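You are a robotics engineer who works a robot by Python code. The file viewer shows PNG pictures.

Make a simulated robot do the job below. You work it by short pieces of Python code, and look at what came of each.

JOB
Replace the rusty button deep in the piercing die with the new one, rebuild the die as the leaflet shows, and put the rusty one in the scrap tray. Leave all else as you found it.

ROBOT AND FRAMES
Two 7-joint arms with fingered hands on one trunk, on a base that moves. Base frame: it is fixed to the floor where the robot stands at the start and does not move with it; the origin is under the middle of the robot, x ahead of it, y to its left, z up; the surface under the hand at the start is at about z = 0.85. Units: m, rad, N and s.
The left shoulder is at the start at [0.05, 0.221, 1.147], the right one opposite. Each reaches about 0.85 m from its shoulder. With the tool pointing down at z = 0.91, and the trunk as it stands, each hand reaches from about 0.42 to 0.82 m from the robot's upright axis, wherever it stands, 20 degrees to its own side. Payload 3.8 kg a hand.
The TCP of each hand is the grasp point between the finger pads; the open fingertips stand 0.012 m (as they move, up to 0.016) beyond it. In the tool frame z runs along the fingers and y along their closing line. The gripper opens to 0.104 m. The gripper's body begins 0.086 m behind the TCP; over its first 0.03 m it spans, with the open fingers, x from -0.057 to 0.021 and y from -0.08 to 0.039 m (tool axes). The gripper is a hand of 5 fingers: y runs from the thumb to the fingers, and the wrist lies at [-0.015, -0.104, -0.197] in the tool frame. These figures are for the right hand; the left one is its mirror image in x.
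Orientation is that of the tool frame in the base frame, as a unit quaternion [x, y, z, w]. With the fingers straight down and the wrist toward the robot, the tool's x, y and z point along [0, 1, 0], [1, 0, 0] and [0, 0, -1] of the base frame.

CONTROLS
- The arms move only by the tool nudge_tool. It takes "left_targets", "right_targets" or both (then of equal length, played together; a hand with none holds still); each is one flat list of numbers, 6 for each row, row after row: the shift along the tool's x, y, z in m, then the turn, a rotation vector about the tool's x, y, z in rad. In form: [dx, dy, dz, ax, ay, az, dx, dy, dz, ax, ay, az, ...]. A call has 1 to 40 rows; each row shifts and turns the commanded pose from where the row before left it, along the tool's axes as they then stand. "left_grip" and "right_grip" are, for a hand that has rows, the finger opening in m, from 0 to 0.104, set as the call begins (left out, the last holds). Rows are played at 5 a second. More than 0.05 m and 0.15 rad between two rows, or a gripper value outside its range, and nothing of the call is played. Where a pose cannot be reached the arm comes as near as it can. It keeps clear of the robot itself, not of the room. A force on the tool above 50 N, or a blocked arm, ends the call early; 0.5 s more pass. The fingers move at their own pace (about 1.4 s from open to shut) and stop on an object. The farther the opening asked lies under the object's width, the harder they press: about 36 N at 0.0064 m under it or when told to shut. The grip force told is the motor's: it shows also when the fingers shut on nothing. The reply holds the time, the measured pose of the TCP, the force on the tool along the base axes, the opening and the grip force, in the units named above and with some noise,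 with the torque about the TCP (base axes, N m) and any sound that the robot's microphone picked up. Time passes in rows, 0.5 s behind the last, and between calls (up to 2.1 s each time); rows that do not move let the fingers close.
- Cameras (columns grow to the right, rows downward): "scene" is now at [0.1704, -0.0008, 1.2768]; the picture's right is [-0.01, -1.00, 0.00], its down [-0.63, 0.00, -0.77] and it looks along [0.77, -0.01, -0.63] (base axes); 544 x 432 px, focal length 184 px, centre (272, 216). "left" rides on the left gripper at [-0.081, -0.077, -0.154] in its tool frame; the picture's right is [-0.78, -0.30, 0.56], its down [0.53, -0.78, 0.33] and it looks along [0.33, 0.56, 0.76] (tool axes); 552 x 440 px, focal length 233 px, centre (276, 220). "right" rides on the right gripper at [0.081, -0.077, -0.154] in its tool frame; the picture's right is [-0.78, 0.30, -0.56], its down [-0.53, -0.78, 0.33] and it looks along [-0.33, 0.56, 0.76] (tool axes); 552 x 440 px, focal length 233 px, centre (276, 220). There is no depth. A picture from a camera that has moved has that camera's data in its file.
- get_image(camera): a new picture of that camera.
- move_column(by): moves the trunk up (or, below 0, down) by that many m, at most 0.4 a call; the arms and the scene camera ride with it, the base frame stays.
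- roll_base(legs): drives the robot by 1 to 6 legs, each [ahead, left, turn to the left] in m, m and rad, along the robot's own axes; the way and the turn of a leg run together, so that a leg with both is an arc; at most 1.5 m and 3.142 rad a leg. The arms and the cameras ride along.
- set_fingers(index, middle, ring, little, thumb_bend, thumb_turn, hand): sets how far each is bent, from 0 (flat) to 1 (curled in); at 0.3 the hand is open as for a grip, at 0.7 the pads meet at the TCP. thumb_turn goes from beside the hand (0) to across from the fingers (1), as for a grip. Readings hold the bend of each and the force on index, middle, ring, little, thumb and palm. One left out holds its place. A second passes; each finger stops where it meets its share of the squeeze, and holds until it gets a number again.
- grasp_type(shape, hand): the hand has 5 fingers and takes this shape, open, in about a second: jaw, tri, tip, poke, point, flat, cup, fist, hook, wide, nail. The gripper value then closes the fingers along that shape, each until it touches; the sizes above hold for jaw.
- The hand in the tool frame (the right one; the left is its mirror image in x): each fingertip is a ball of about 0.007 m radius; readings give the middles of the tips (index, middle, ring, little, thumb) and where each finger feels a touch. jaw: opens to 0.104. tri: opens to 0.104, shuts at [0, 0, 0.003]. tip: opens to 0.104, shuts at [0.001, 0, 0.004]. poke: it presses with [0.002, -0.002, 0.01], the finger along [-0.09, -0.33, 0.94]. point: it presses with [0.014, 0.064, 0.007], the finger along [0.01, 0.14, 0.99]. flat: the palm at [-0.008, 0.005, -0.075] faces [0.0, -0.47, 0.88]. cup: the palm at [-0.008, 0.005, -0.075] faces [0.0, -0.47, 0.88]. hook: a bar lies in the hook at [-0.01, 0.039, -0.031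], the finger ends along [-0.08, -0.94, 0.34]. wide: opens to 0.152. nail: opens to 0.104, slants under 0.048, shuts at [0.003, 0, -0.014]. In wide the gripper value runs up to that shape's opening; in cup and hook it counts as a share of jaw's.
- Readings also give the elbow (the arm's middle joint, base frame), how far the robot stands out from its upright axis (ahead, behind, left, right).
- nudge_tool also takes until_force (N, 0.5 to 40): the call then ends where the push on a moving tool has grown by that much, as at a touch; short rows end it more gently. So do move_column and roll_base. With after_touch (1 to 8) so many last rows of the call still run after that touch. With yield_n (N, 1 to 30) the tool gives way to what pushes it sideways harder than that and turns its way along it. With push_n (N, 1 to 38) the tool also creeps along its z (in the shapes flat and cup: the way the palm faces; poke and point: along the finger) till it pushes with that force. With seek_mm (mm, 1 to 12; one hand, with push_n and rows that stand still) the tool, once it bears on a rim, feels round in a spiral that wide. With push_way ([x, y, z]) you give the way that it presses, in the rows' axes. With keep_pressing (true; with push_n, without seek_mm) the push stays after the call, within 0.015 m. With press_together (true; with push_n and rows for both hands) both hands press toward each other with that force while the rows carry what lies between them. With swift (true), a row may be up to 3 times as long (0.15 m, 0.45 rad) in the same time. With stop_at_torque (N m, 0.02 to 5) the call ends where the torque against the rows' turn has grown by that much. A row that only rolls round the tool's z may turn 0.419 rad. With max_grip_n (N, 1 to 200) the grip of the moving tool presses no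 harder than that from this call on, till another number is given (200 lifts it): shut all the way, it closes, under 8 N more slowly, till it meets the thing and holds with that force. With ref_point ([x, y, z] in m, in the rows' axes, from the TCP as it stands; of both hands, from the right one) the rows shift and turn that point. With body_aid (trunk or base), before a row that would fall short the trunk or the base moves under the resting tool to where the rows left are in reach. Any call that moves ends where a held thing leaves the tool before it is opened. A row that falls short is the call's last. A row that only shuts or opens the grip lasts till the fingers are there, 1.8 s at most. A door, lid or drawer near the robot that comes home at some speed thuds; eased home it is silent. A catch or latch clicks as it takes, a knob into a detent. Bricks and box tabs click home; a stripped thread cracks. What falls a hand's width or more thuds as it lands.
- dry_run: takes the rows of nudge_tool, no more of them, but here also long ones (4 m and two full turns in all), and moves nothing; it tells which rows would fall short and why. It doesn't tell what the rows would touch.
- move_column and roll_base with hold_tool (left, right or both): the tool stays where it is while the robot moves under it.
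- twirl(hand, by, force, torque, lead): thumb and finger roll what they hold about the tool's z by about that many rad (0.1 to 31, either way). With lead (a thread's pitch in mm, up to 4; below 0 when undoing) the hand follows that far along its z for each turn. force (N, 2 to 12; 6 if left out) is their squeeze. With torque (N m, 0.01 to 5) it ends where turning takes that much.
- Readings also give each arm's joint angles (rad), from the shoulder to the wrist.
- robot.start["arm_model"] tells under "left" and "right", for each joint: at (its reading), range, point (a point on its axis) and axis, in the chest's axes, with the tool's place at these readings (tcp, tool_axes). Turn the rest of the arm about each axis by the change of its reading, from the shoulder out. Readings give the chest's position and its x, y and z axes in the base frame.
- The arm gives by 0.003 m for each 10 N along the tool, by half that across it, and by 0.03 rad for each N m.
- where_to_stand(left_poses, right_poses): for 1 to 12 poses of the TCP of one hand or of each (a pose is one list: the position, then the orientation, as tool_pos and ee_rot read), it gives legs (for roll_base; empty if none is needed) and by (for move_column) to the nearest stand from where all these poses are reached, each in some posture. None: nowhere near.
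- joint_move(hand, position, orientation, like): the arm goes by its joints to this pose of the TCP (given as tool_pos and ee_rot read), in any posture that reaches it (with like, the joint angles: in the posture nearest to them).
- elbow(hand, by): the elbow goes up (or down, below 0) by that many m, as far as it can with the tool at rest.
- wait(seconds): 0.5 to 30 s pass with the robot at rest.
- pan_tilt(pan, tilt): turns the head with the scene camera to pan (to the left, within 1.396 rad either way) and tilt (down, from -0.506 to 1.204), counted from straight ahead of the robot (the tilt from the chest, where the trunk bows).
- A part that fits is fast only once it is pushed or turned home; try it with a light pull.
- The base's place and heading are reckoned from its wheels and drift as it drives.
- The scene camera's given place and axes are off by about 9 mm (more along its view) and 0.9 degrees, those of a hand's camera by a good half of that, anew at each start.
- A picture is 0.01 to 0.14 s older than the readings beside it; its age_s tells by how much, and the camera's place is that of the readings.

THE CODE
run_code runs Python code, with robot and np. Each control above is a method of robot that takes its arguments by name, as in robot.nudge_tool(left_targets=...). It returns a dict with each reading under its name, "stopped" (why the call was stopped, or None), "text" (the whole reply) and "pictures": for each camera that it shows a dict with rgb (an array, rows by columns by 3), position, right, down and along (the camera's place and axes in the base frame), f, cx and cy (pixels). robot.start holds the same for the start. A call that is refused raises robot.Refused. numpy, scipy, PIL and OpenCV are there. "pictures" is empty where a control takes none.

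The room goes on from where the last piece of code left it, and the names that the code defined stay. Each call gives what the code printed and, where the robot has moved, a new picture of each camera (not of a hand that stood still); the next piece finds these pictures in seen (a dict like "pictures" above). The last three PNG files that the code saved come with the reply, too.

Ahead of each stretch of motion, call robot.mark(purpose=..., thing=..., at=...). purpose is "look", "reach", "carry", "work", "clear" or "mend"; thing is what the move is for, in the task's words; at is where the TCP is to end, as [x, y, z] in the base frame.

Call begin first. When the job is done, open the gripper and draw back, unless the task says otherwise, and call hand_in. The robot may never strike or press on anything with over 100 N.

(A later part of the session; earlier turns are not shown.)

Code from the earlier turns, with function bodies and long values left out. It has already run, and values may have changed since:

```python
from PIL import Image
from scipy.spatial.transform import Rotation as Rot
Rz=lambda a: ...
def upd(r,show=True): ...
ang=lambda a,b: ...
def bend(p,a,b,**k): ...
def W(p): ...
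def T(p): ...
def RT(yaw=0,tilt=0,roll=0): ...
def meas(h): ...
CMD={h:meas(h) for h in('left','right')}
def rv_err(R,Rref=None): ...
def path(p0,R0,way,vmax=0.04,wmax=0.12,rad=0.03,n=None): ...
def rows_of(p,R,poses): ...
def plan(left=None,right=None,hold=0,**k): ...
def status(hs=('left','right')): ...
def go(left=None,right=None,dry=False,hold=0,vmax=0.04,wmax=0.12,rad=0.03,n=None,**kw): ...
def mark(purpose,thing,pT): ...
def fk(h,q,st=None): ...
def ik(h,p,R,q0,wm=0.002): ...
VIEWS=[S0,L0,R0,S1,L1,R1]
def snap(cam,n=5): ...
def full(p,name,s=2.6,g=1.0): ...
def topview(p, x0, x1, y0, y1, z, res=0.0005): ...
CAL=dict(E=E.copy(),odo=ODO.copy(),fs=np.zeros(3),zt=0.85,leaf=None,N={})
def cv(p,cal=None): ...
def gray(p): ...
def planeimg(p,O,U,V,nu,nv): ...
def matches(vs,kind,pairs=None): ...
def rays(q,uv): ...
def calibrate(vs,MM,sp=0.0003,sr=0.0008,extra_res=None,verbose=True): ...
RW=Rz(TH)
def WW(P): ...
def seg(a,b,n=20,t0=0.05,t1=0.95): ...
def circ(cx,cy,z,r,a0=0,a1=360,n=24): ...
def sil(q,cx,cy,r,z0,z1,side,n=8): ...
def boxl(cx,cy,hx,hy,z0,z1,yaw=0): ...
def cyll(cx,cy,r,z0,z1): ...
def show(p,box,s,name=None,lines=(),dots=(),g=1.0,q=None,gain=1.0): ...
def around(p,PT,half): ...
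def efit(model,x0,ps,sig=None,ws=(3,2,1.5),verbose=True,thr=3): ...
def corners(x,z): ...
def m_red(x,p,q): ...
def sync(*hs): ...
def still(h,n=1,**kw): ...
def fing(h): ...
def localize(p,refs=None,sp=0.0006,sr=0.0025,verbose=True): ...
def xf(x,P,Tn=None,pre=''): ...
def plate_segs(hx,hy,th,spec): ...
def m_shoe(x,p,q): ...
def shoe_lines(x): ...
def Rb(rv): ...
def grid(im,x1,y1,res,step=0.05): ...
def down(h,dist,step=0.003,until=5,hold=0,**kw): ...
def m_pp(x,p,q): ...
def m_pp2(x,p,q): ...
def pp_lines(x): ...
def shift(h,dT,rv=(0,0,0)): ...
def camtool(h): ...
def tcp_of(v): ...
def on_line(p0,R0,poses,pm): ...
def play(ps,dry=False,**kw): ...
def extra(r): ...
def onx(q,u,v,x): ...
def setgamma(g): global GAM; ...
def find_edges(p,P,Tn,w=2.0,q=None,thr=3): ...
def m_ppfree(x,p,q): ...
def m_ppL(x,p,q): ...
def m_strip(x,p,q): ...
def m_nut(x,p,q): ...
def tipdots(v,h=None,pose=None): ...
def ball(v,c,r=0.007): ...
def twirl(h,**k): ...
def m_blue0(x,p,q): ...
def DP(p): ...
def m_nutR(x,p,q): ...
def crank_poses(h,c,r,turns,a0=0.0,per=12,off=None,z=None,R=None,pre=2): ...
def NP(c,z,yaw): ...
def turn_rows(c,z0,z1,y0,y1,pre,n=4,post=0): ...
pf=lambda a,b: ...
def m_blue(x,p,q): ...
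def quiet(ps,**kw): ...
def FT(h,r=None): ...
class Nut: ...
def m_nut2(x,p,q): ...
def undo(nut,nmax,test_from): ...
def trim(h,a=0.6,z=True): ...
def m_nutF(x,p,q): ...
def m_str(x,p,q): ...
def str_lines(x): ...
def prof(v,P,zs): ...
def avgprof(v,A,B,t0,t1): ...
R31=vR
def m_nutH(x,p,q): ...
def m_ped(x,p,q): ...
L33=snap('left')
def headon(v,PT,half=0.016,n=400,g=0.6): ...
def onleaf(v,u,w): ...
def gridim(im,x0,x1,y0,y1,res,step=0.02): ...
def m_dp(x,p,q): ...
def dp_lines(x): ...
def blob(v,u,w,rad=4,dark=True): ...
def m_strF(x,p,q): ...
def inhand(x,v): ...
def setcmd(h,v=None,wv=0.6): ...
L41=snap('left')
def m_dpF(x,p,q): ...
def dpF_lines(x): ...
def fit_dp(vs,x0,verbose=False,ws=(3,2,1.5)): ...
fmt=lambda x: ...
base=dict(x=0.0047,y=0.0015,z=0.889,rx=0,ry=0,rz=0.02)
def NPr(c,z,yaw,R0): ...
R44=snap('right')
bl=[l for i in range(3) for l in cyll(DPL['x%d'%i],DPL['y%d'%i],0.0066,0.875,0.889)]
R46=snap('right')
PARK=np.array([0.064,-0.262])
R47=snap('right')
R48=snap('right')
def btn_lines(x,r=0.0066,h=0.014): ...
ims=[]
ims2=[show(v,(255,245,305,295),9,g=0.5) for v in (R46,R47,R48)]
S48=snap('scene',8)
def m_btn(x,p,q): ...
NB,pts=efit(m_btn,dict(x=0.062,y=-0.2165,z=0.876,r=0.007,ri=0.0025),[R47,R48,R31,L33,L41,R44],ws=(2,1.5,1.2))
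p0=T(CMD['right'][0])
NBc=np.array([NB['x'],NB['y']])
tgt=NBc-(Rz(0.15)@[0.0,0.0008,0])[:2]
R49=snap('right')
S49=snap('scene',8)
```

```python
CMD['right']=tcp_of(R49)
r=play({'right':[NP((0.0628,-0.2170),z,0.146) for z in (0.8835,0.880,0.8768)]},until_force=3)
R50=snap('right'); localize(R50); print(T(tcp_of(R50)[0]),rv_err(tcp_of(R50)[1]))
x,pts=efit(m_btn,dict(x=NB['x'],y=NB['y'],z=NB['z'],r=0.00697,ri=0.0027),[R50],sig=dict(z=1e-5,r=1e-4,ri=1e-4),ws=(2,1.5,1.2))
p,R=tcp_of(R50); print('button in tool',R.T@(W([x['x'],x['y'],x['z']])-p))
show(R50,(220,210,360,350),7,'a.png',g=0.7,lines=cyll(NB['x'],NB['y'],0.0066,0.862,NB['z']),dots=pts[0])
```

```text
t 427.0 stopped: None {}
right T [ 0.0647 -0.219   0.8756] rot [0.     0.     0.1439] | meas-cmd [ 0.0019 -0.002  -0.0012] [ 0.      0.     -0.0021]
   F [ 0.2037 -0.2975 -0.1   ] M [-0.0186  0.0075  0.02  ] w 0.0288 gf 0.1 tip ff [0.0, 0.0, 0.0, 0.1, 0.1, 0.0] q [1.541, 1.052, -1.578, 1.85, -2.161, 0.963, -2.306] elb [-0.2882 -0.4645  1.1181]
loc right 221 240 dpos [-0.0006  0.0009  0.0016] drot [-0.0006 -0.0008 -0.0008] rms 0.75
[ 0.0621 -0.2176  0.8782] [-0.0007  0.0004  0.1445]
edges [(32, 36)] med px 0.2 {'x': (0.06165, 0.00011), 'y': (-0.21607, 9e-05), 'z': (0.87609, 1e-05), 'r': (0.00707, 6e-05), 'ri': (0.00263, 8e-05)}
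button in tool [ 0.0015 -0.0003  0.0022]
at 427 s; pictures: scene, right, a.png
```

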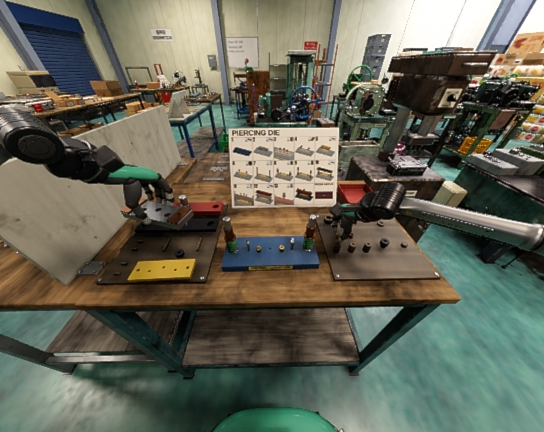

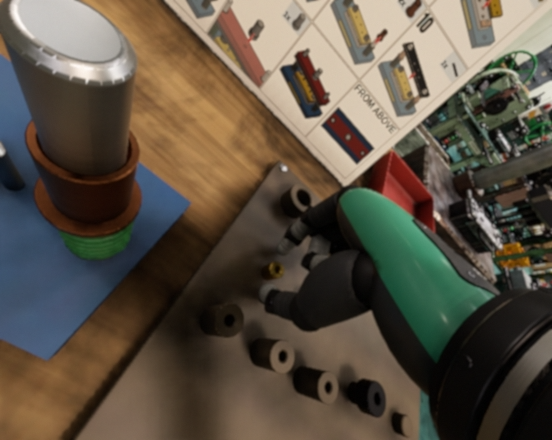

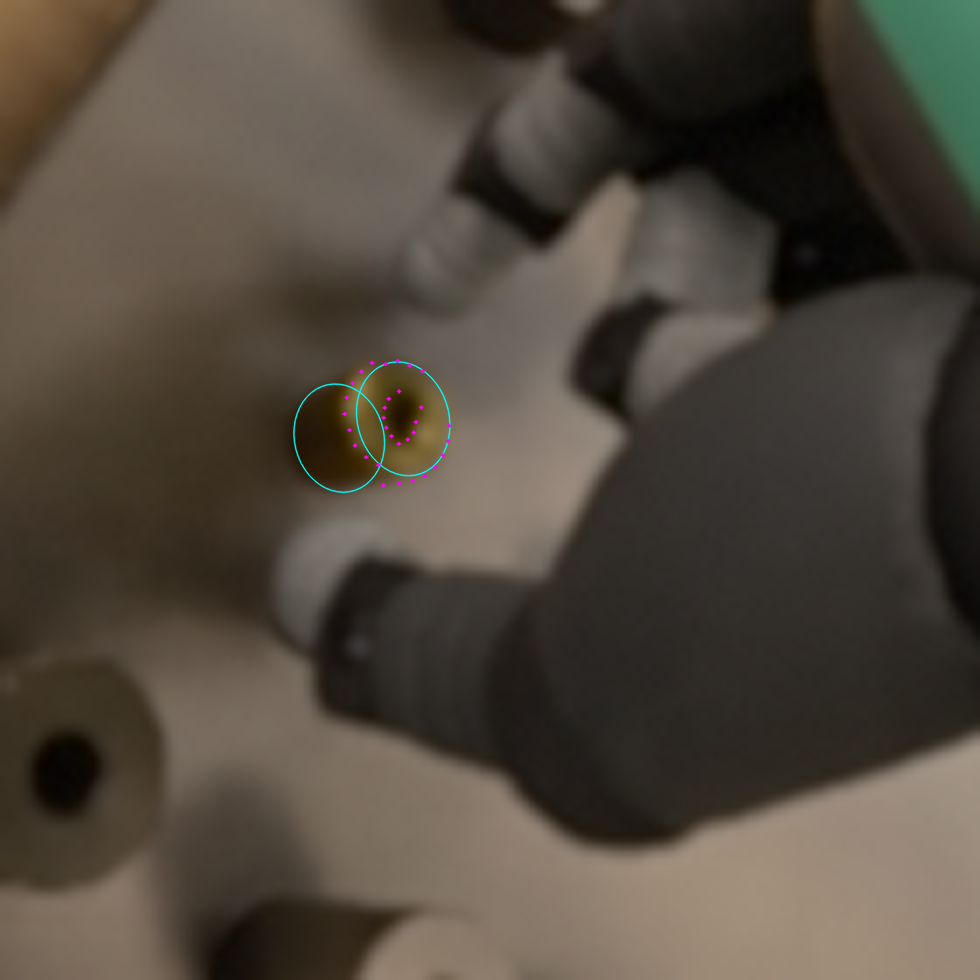

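```python
tg=shift('right',[-0.0001,0.0008,0.0006])
r=play({'right':[tg]*4},right_grip=0.0,max_grip_n=10)
fing('right')
R51=snap('right'); localize(R51); print(T(tcp_of(R51)[0]),rv_err(tcp_of(R51)[1]))
ims2=[show(v,(255,245,305,295),12,g=0.5) for v in (R48,R51)]
Image.fromarray(np.hstack(ims2)).save('a.png')
```

```text
t 428.3 stopped: None {'left_mean force': [0.1, 0.38, -10.97], 'right_mean force': [0.08, 0.01, 0.28]}
right T [ 0.0642 -0.2188  0.8785] rot [0.     0.     0.1429] | meas-cmd [ 0.0015 -0.0026  0.0011] [ 0.      0.     -0.0031]
   F [-0.4831 -0.1291  0.2   ] M [ 0.0093 -0.0037  0.    ] w 0.0093 gf 10.1 tip ff [8.6, 0.1, 0.0, 0.0, 8.7, 0.0] q [1.543, 1.052, -1.576, 1.852, -2.159, 0.967, -2.306] elb [-0.2814 -0.4652  1.1188]
tips [[0.001, 0.0098, 0.0043], [-0.0078, -0.0035, -0.0501], [-0.0255, -0.0069, -0.0578], [-0.0366, -0.0073, -0.0642], [-0.0006, -0.0123, 0.003]] touch [[0.0013, 0.0066, 0.0045], None, None, None, [0.0001, -0.0068, 0.003]] bend [0.67, 0.94, 0.97, 0.98, 0.66, 1.0]
loc right 232 249 dpos [-0.0002  0.0004  0.0007] drot [-0.0009 -0.0016 -0.0007] rms 0.73
[ 0.0622 -0.2171  0.8794] [-0.0003  0.0003  0.1445]
at 428 s; pictures: scene, right, a.png
```

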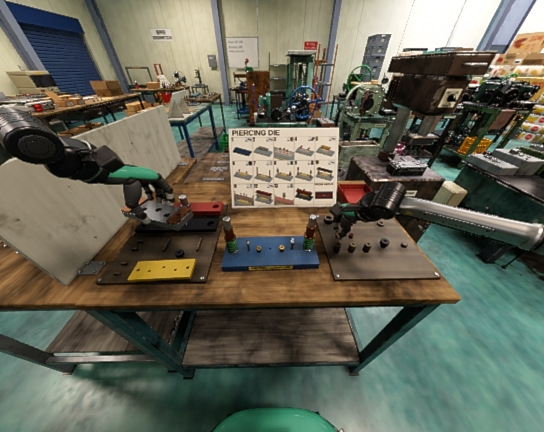

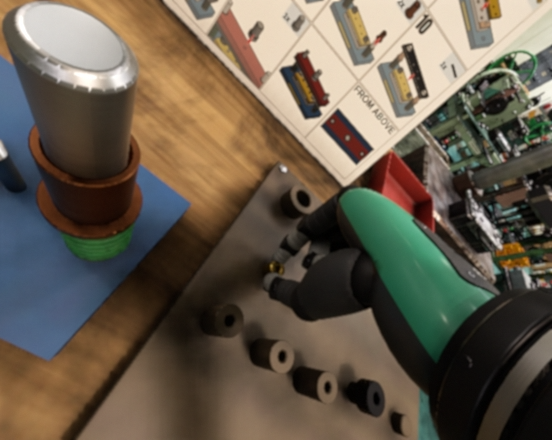

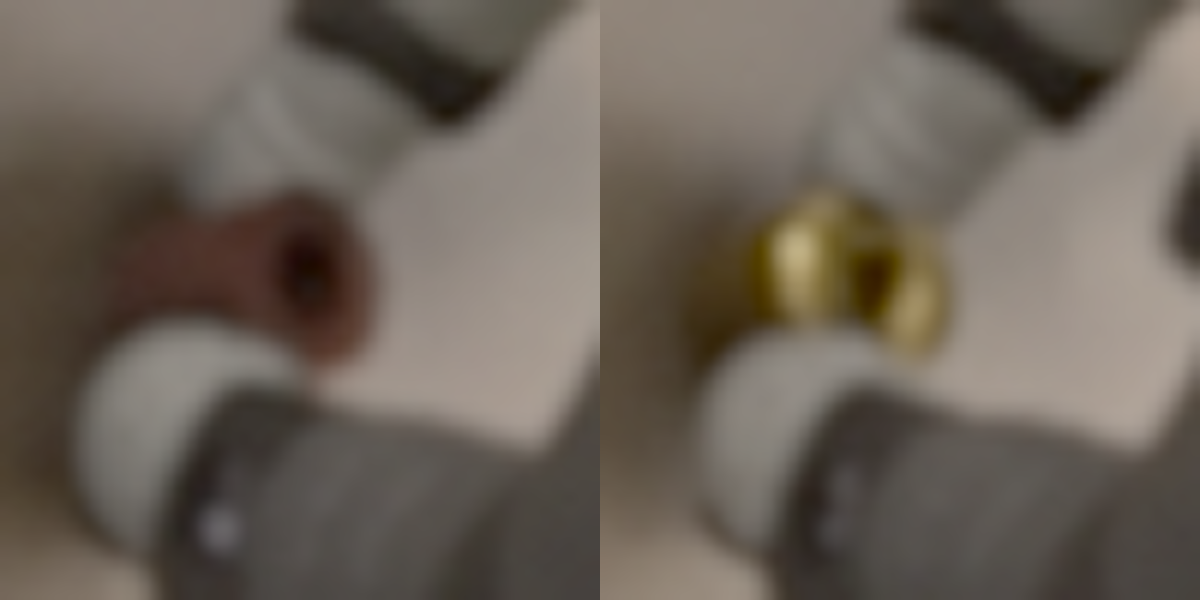

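```python
mark('carry','new button',[-0.007,-0.275,1.02])
CMD['right']=tcp_of(R51)
p0=T(CMD['right'][0])
wp=[NP(p0[:2],0.915,0.146),NP((0.03,-0.25),0.985,0.23),NP((-0.007,-0.275),1.02,0.3)]
r=go(right=wp,rad=0.03,vmax=0.03)
fing('right')
R52=snap('right'); L52=snap('left'); localize(R52); localize(L52)
ims2=[show(v,(255,245,305,295),12,g=0.5) for v in (R51,R52)]
Image.fromarray(np.hstack(ims2)).save('a.png')
show(R52,(0,20,150,190),6,'b.png',g=0.7,lines=bl)
show(L52,(420,20,552,190),6,'c.png',g=0.7,lines=bl)
```

```text
t 430.5 stopped: None {}
right T [-0.0056 -0.2752  1.0176] rot [-0.0039  0.0022  0.3014] | meas-cmd [ 0.0014 -0.0002 -0.0024] [-0.0042  0.0016  0.0014]
   F [0.7432 0.24   0.1   ] M [-0.0148  0.0167  0.03  ] w 0.0061 gf 10.1 tip ff [9.3, 0.1, 0.1, 0.1, 9.3, 0.0] q [1.726, 1.374, -1.381, 2.065, -1.73, 1.157, -2.714] elb [-0.3678 -0.5058  1.1548]
tips [[0.0004, 0.0103, 0.0042], [-0.0082, -0.0021, -0.0596], [-0.0246, -0.0052, -0.0657], [-0.0368, -0.0054, -0.0697], [0.0012, -0.0116, 0.0031]] touch [[0.0007, 0.0061, 0.0044], None, None, None, [0.0009, -0.007, 0.0036]] bend [0.66, 1.0, 1.0, 1.0, 0.67, 1.0]
loc right 575 794 dpos [ 0.0002  0.0009 -0.0005] drot [0.0001 0.0007 0.0001] rms 0.41
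loc left 602 608 dpos [ 0.0004 -0.0011 -0.0012] drot [-0.0011 -0.0019  0.0005] rms 0.42
at 431 s; pictures: scene, right, a.png, b.png, c.png
```

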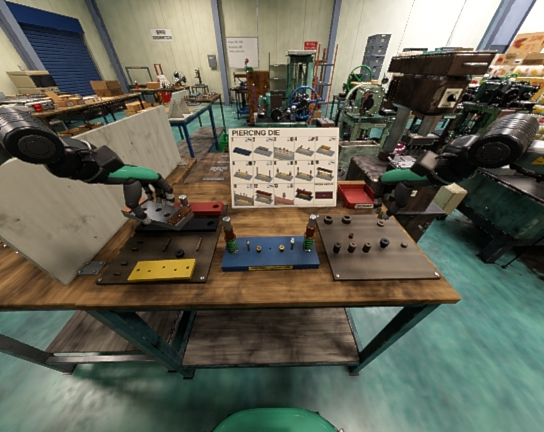

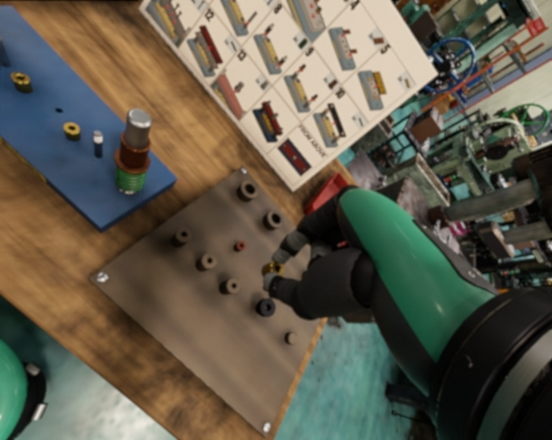

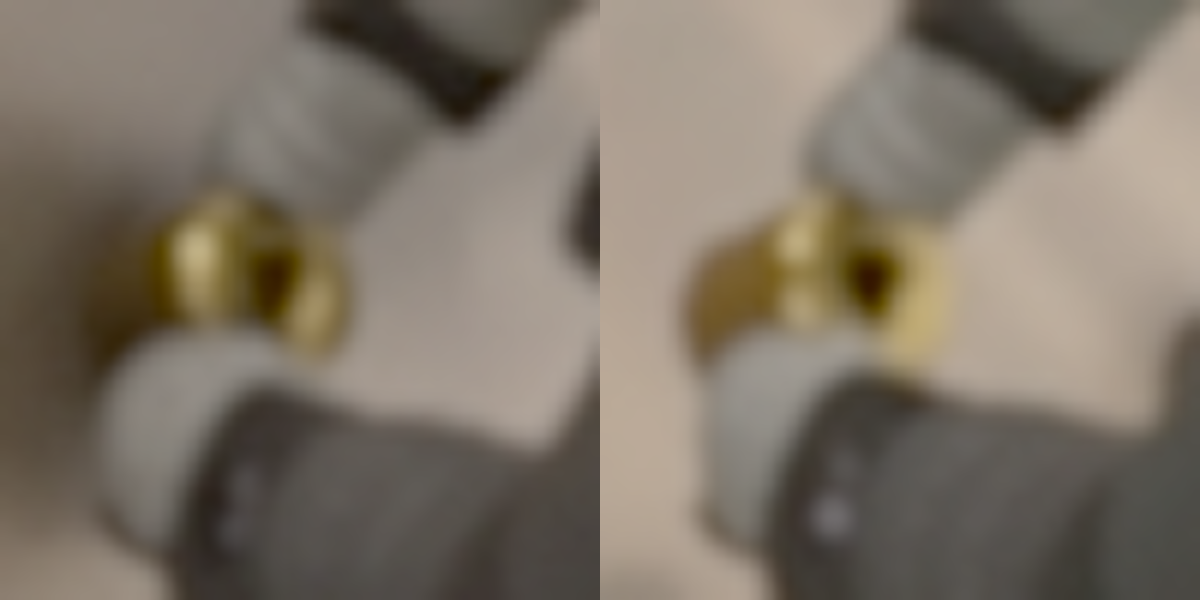

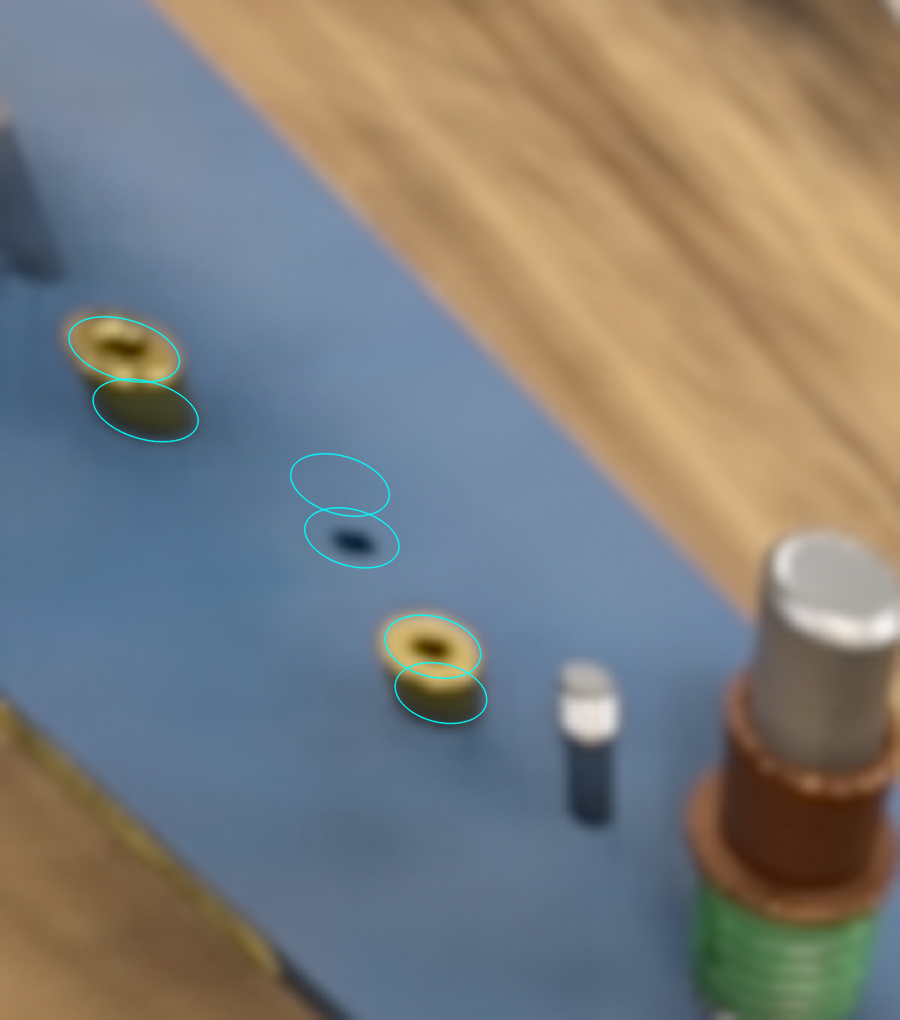

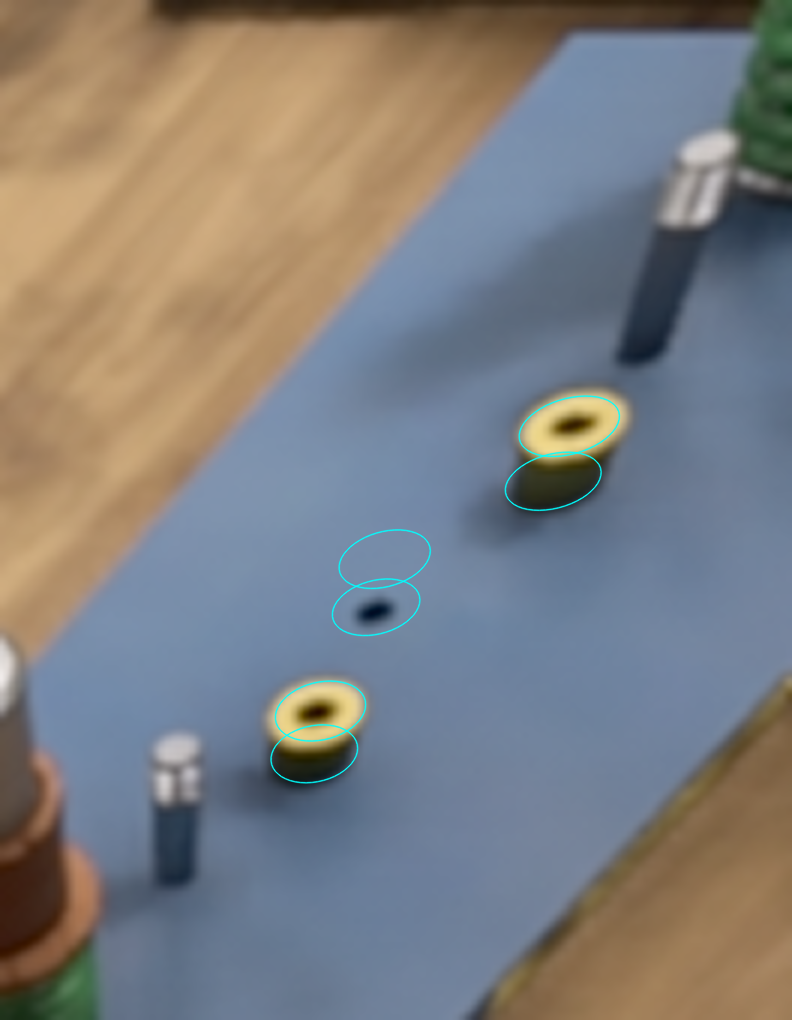

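```python
pT=T(tcp_of(L52)[0]); x,pts=fit_dp([L52],dict(base,x=pT[0],y=pT[1]+.001,z=pT[2]+0.0004,rx=0.017,rz=-0.3)); print(fmt(x),inhand(x,L52))
DP_T=dict(x=0.0048,y=0.0013,z=0.8894,rx=0.017,ry=0.002,rz=0.0225)
def poseof(x): return W([x['x'],x['y'],x['z']]),RW@Rot.from_rotvec([x['rx'],x['ry'],x['rz']]).as_matrix()
def tcp_for(xt,xnow,tcp):
    pn,Rn=poseof(xnow); pt,Rt=poseof(xt); D=Rt@Rn.T
    return pt+D@(tcp[0]-pn),D@tcp[1]
mark('carry','grey die plate with its spacers',[0.0044,0.0,0.889])
CMD['left']=tcp_of(L52)
g=tcp_for(dict(DP_T,z=0.940),x,CMD['left']); gT=T(g[0]); print(gT,rv_err(g[1]))
wp=[NPr((0.001,0.20),1.036,-0.22,g[1]),NPr((0.004,0.04),1.036,-0.02,g[1]),NPr(gT[:2],1.0,0,g[1]),g]
r=go(left=wp,rad=0.02,vmax=0.018,wmax=0.04)
L53=snap('left'); R53=snap('right'); localize(L53); localize(R53); pT=T(tcp_of(L53)[0]); print(pT,rv_err(tcp_of(L53)[1]))
x,pts=fit_dp([L53,R53],dict(DP_T,x=pT[0],y=pT[1]+0.001,z=pT[2])); print(fmt(x),inhand(x,L53)); X53=x
show(L53,(200,160,420,360),5,'a.png',g=0.7,lines=dpF_lines(x))
show(R53,(0,0,160,200),5,'b.png',g=0.7,lines=dpF_lines(x))
```

```text
{'x': -0.0037, 'y': 0.2681, 'z': 1.0282, 'rx': 0.0246, 'ry': -0.0101, 'rz': -0.3078} (array([ 0.0005,  0.001 , -0.0005]), array([ 0.0318, -0.0043,  0.028 ]))
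[0.0042 0.0003 0.9405] [-0.0149  0.0062 -0.0054]
t 435.2 stopped: None {}
left T [ 0.0022 -0.0002  0.9418] rot [-0.0145  0.0071 -0.0026] | meas-cmd [-0.0021 -0.0005  0.0013] [0.0005 0.0009 0.0028]
   F [ -0.4841  -0.6676 -11.8   ] M [-0.0018  0.0223  0.    ] w 0.0398 gf 35.6 jaw ff [18.5, 11.3, 3.9, 0.1, 33.7, 0.0] q [1.607, 0.52, -1.487, 1.929, 0.869, -1.508, 1.407] elb [-0.1843  0.338   1.124 ]
loc left 344 751 dpos [ 0.0004  0.0005 -0.0007] drot [-0.0006 -0.001   0.0006] rms 0.5
loc right 448 791 dpos [ 0.0003  0.001  -0.0006] drot [0.0001 0.001  0.0001] rms 0.42
[0.0036 0.0009 0.941 ] [-0.0147  0.0063 -0.0032]
{'x': 0.004, 'y': 0.0018, 'z': 0.9401, 'rx': 0.0392, 'ry': 0.0129, 'rz': 0.0742} (array([ 0.0004,  0.0009, -0.0008]), array([0.0536, 0.0061, 0.0776]))
at 435 s; pictures: scene, left, a.png, b.png
```

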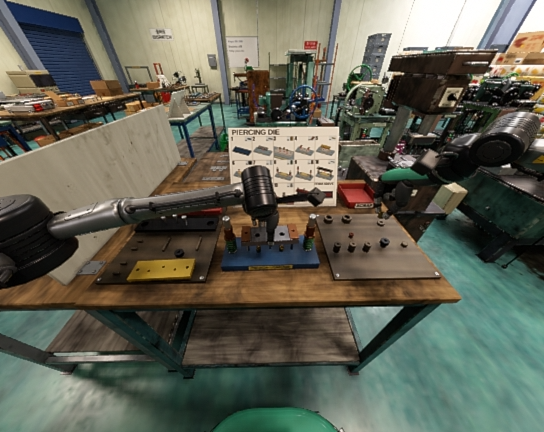

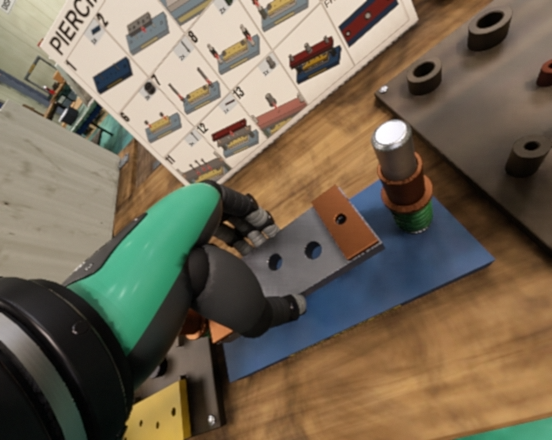

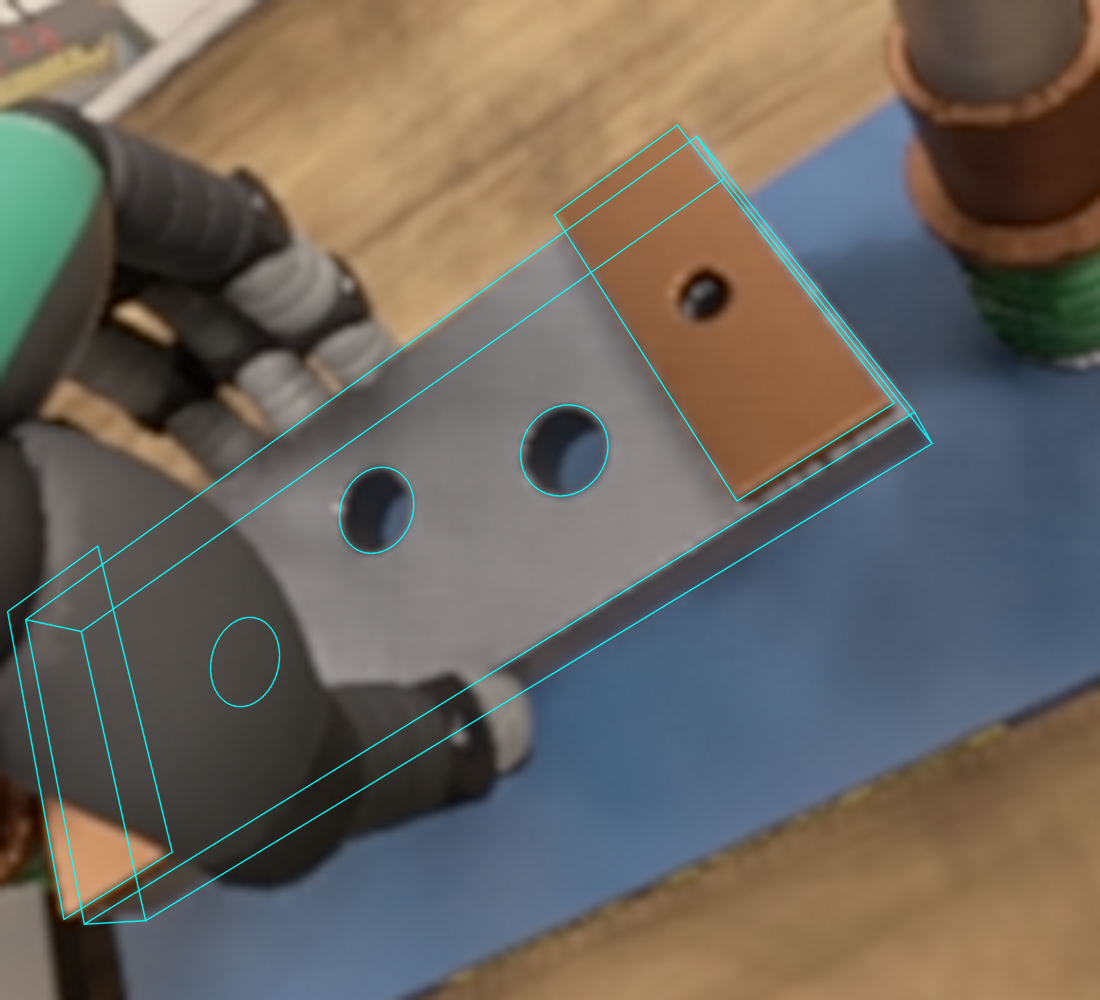

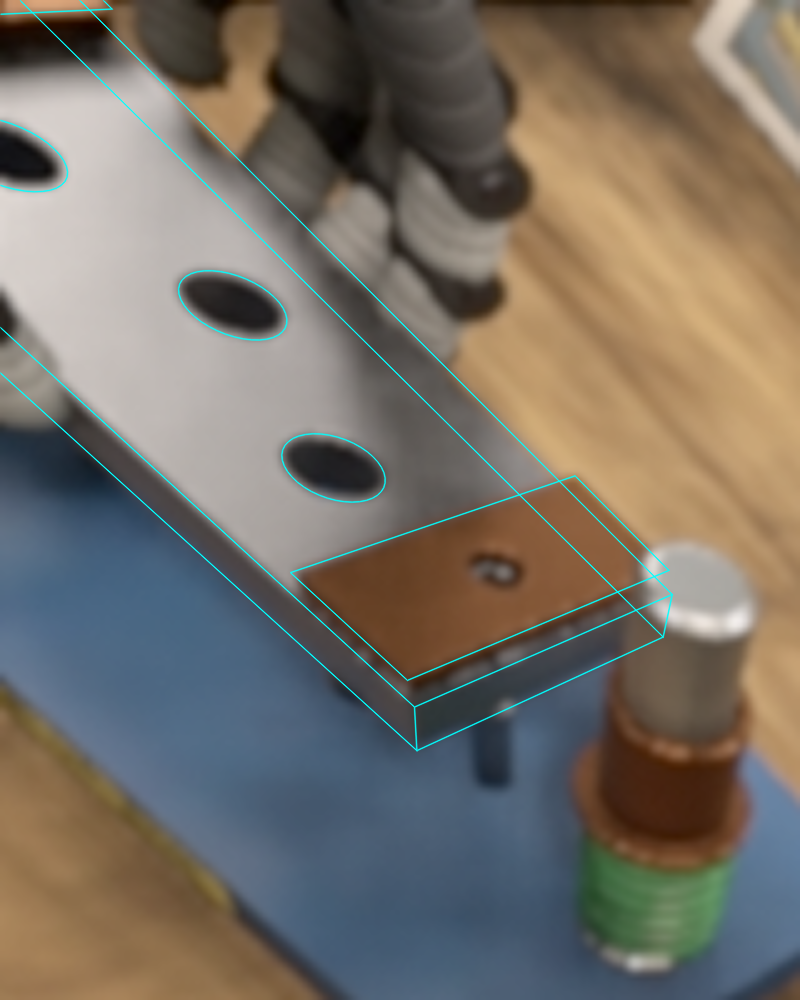

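```python
fing('left')
def correct(h,xt,x,v,n=2,**kw):
    CMD[h]=tcp_of(v); g=tcp_for(xt,x,CMD[h]); 
    ps=path(*CMD[h],[g],n=n)
    return play({h:ps},**kw)
def look_dp():
    vL=snap('left'); vR=snap('right'); localize(vL,verbose=False); localize(vR,verbose=False); pT=T(tcp_of(vL)[0]); e=rv_err(tcp_of(vL)[1])
    x,pts=fit_dp([vL,vR],dict(x=pT[0]+0.0004,y=pT[1]+0.001,z=pT[2]-0.0005,rx=e[0]+0.04,ry=e[1],rz=e[2]+0.055),ws=(4,3,2,1.5)); print('tcp',pT,e); print(fmt(x),inhand(x,vL))
    for s in(-1,1):
        P=np.array([[0,s*0.0639,-0.014]]); a=xf(dict(x,rx=x['rx']-0.017,ry=x['ry']-0.002),P)[0]; b=xf(dict(DP_T,rx=0,ry=0),P)[0]
        print(' hole',s,'off mm',((a-b)[:2]*1000).round(2),'bottom z',a[2].round(4))
    show(vL,(200,160,420,360),5,'a.png',g=0.7,lines=dpF_lines(x)); show(vR,(0,0,160,200),5,'b.png',g=0.7,lines=dpF_lines(x))
    return x,vL,vR
r=correct('left',dict(DP_T,z=0.9372),X53,L53,n=3)
fing('left')
x,vL,vR=look_dp()
```

```text
tips [[-0.0036, 0.0322, 0.0038], [0.0104, 0.0319, 0.0038], [0.0269, 0.0308, 0.0002], [0.0424, 0.0263, -0.0119], [-0.0011, -0.0323, 0.0031]] touch [[-0.0053, 0.0289, 0.0037], [0.0114, 0.0266, 0.0044], [0.028, 0.0259, -0.0007], None, [-0.0007, -0.028, 0.0029]] bend [0.5, 0.51, 0.52, 0.56, 0.55, 1.0]
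t 436.1 stopped: None {}
left T [0.0016 0.0002 0.9377] rot [-0.036  -0.0002 -0.0586] | meas-cmd [-0.0027 -0.0002 -0.0003] [ 0.0007  0.0037 -0.0036]
   F [  0.4457   0.0363 -11.5   ] M [-0.0241  0.0205 -0.01  ] w 0.0398 gf 36.1 jaw ff [18.1, 12.0, 5.0, 0.0, 35.0, 0.0] q [1.593, 0.552, -1.482, 1.948, 0.862, -1.45, 1.365] elb [-0.1912  0.3452  1.118 ]
tips [[-0.0061, 0.0322, 0.0047], [0.0104, 0.0319, 0.0038], [0.0268, 0.0326, 0.0006], [0.0424, 0.0263, -0.0119], [0.0, -0.0324, 0.003]] touch [[-0.0058, 0.0277, 0.0038], [0.0111, 0.0282, 0.0036], [0.027, 0.0269, 0.0002], None, [0.0004, -0.028, 0.0023]] bend [0.51, 0.51, 0.51, 0.56, 0.55, 1.0]
tcp [0.0036 0.0006 0.9383] [-0.036   0.     -0.0577]
{'x': 0.0041, 'y': 0.0019, 'z': 0.9374, 'rx': 0.0132, 'ry': 0.0072, 'rz': -0.0159} (array([ 0.0004,  0.0014, -0.0009]), array([0.0489, 0.0078, 0.0419]))
 hole -1 off mm [-3.24  0.56] bottom z 0.9237
 hole 1 off mm [1.67 0.57] bottom z 0.9232
at 436 s; pictures: scene, left, a.png, b.png
```

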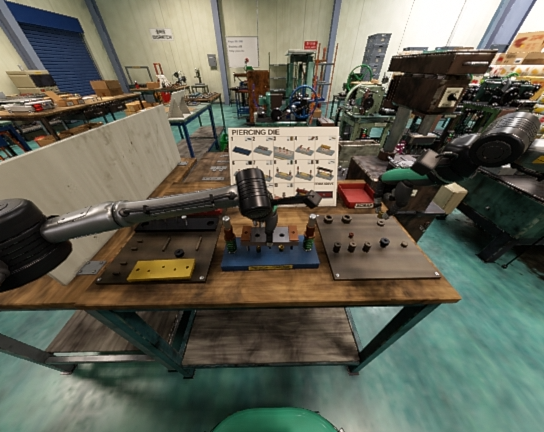

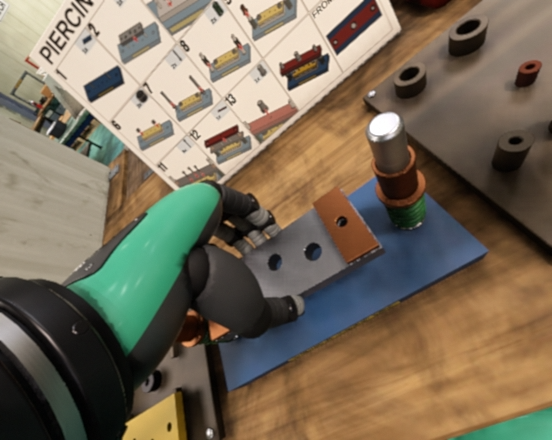

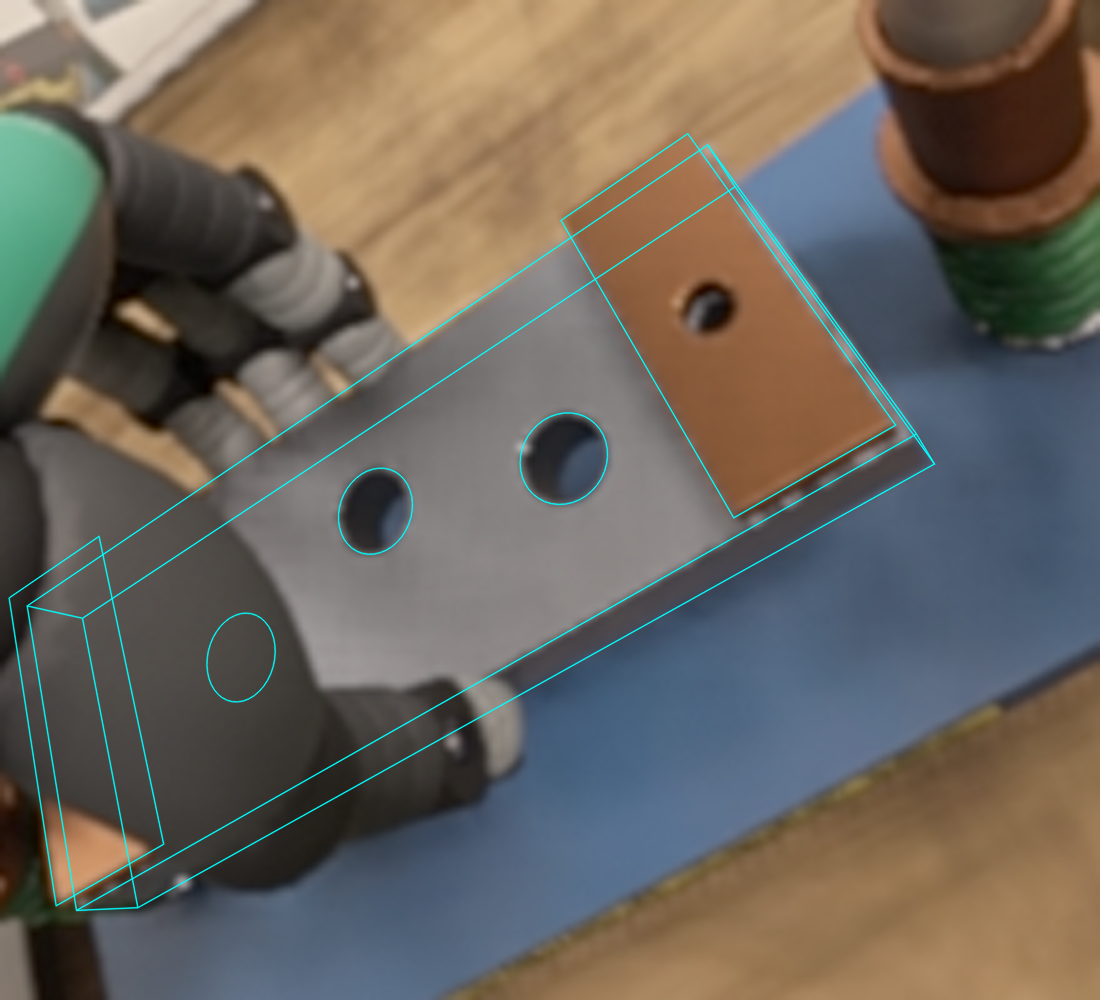

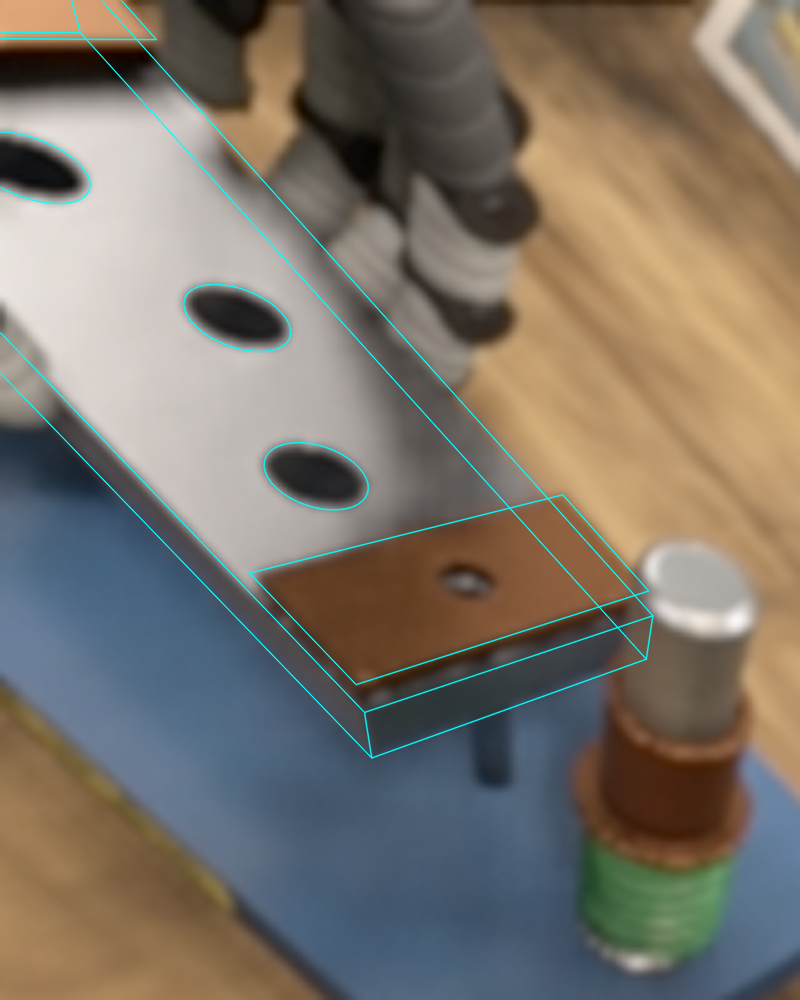

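```python
def quick_dp():
    v=snap('left',2); pT=T(tcp_of(v)[0]); e=rv_err(tcp_of(v)[1])
    x,pts=fit_dp([v],dict(x=pT[0]+0.0004,y=pT[1]+0.001,z=pT[2]-0.0005,rx=e[0]+0.04,ry=e[1],rz=e[2]+0.05),ws=(4,3,2,1.5)); VIEWS.pop()
    return inhand(x,v)
for i in range(5):
    r=upd(robot.wait(seconds=0.5),show=False)
    print(r['time_s'],quick_dp(),r['left_finger forces'],[t[0] for t in r['left_fingertips']])
```

```text
436.6 (array([ 0.0006,  0.0014, -0.0011]), array([0.054 , 0.0078, 0.0418])) [18.1, 11.9, 5.0, 0.0, 35.0, 0.0] [-0.0061, 0.0104, 0.0268, 0.0424, 0.0]
437.1 (array([ 0.0006,  0.0014, -0.0011]), array([0.0545, 0.0064, 0.0418])) [18.0, 12.0, 5.0, 0.0, 35.0, 0.0] [-0.0061, 0.0104, 0.0268, 0.0424, 0.0]
437.6 (array([ 0.0006,  0.0014, -0.0011]), array([0.0533, 0.009 , 0.042 ])) [18.1, 12.0, 4.9, 0.1, 35.0, 0.0] [-0.0061, 0.0104, 0.0268, 0.0424, 0.0]
438.1 (array([ 0.0006,  0.0014, -0.0011]), array([0.0539, 0.0084, 0.042 ])) [18.1, 11.9, 5.0, 0.0, 34.9, 0.0] [-0.0061, 0.0104, 0.0268, 0.0424, 0.0]
438.7 (array([ 0.0006,  0.0014, -0.0011]), array([0.0543, 0.0082, 0.0422])) [18.0, 12.0, 5.0, 0.1, 35.0, 0.0] [-0.0061, 0.0104, 0.0268, 0.0424, 0.0]
at 439 s; pictures: scene
```

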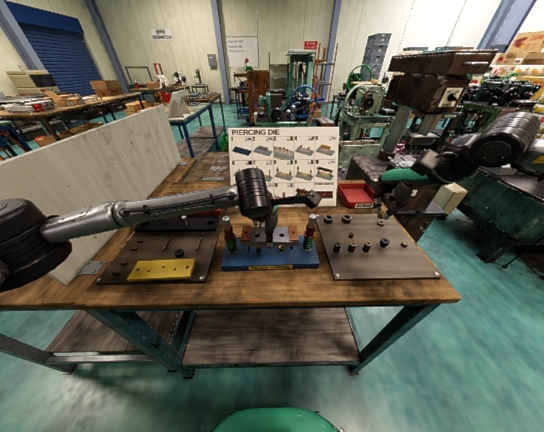

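```python
r=correct('left',dict(DP_T,z=0.9352),x,vL,n=4)
x,vL,vR=look_dp()
```

```text
t 439.8 stopped: None {}
left T [ 0.0053 -0.0006  0.9358] rot [-0.0333 -0.008  -0.0181] | meas-cmd [ 0.0009 -0.0006 -0.0003] [-0.0014 -0.0019  0.0013]
   F [ -0.4094  -0.482  -10.4   ] M [-0.0242 -0.0334 -0.01  ] w 0.0398 gf 35.4 jaw ff [18.1, 11.9, 5.0, 0.0, 35.1, 0.0] q [1.588, 0.536, -1.489, 1.941, 0.84, -1.473, 1.405] elb [-0.1884  0.3421  1.1165]
tcp [0.005  0.0005 0.9353] [-0.0322 -0.0089 -0.0196]
{'x': 0.0054, 'y': 0.0018, 'z': 0.9346, 'rx': 0.0175, 'ry': 0.0016, 'rz': 0.0218} (array([ 0.0003,  0.0013, -0.0007]), array([0.0497, 0.0103, 0.0413]))
 hole -1 off mm [0.56 0.51] bottom z 0.9205
 hole 1 off mm [0.66 0.51] bottom z 0.9206
at 440 s; pictures: scene, left, a.png, b.png
```

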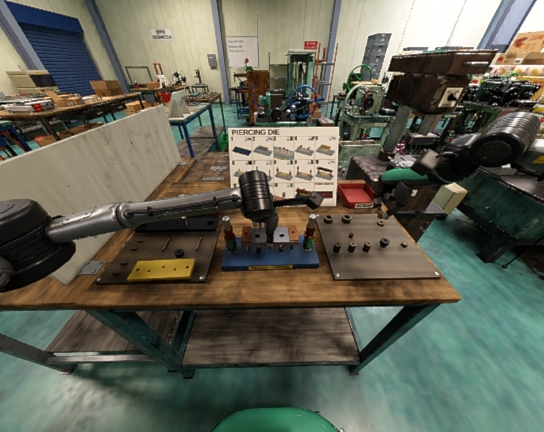

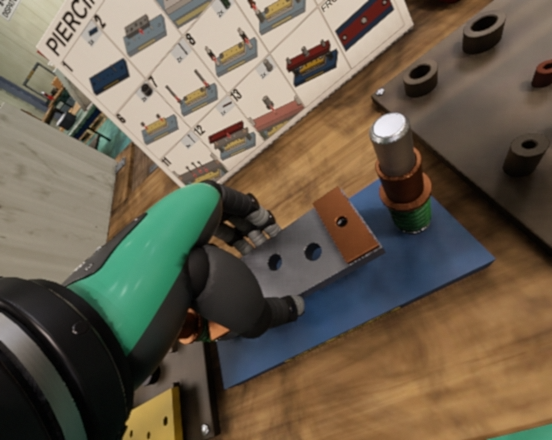

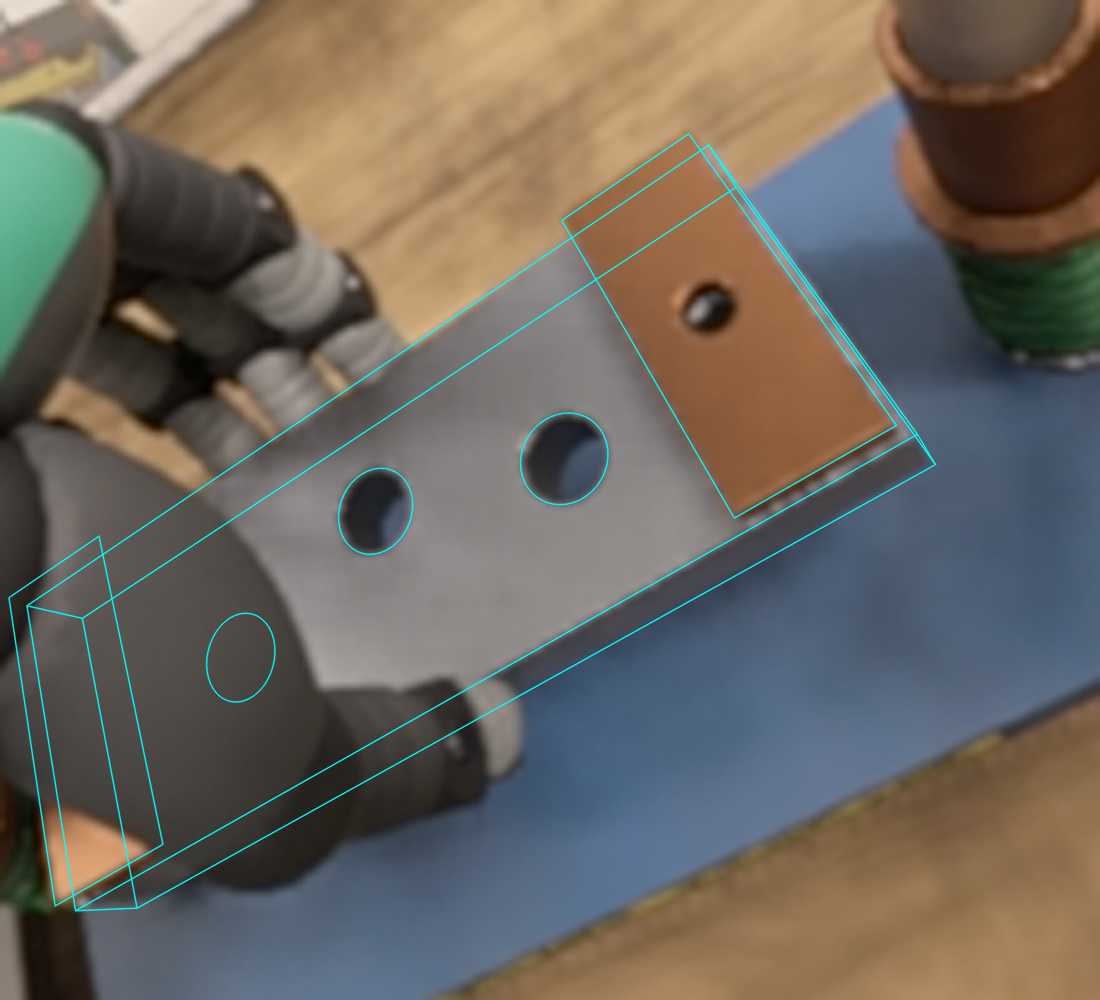

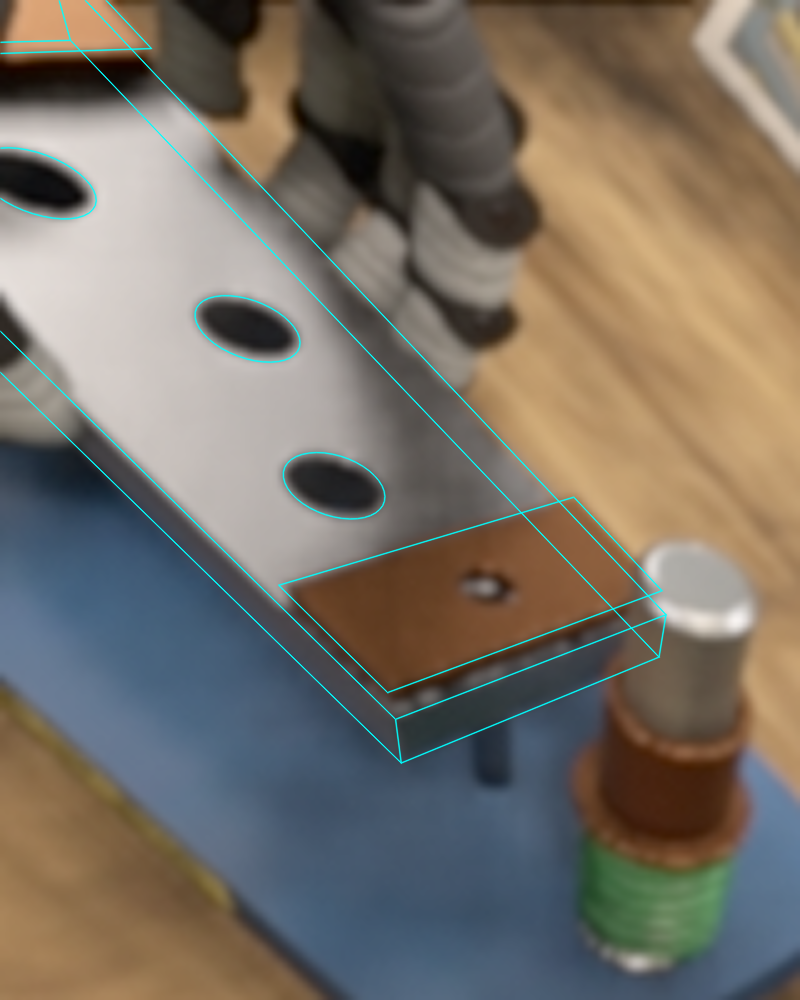

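```python
ps=[shift('left',[-0.0006,-0.0005,-z]) for z in (0.0008,0.002,0.004,0.006,0.008,0.010,0.012)]
r=play({'left':ps},until_force=3.5)
x,vL,vR=look_dp()
```

```text
t 441.7 stopped: stopped in row 7 (left hand): the force on the tool changed by as much as was asked; the commanded pose now lies on the row's line, as far along as the tool got {}
left T [ 0.0046 -0.0004  0.9291] rot [-0.0343 -0.0063 -0.017 ] | meas-cmd [0.0009 0.0002 0.    ] [-0.0025 -0.0002  0.0024]
   F [ -1.2242   0.708  -11.7   ] M [-0.0501  0.0094  0.05  ] w 0.0398 gf 36.4 jaw ff [18.3, 11.5, 4.1, 0.0, 35.2, 0.0] q [1.576, 0.532, -1.496, 1.937, 0.824, -1.468, 1.412] elb [-0.1874  0.3432  1.1141]
tcp [ 0.0046 -0.0005  0.9281] [-0.0322 -0.0068 -0.0171]
{'x': 0.0049, 'y': 0.0008, 'z': 0.9274, 'rx': 0.0348, 'ry': 0.0041, 'rz': 0.0255} (array([ 0.0002,  0.0014, -0.0007]), array([0.067 , 0.0108, 0.0426]))
 hole -1 off mm [ 0.24 -0.19] bottom z 0.9123
 hole 1 off mm [-0.14 -0.22] bottom z 0.9145
at 442 s; pictures: scene, left, a.png, b.png
```

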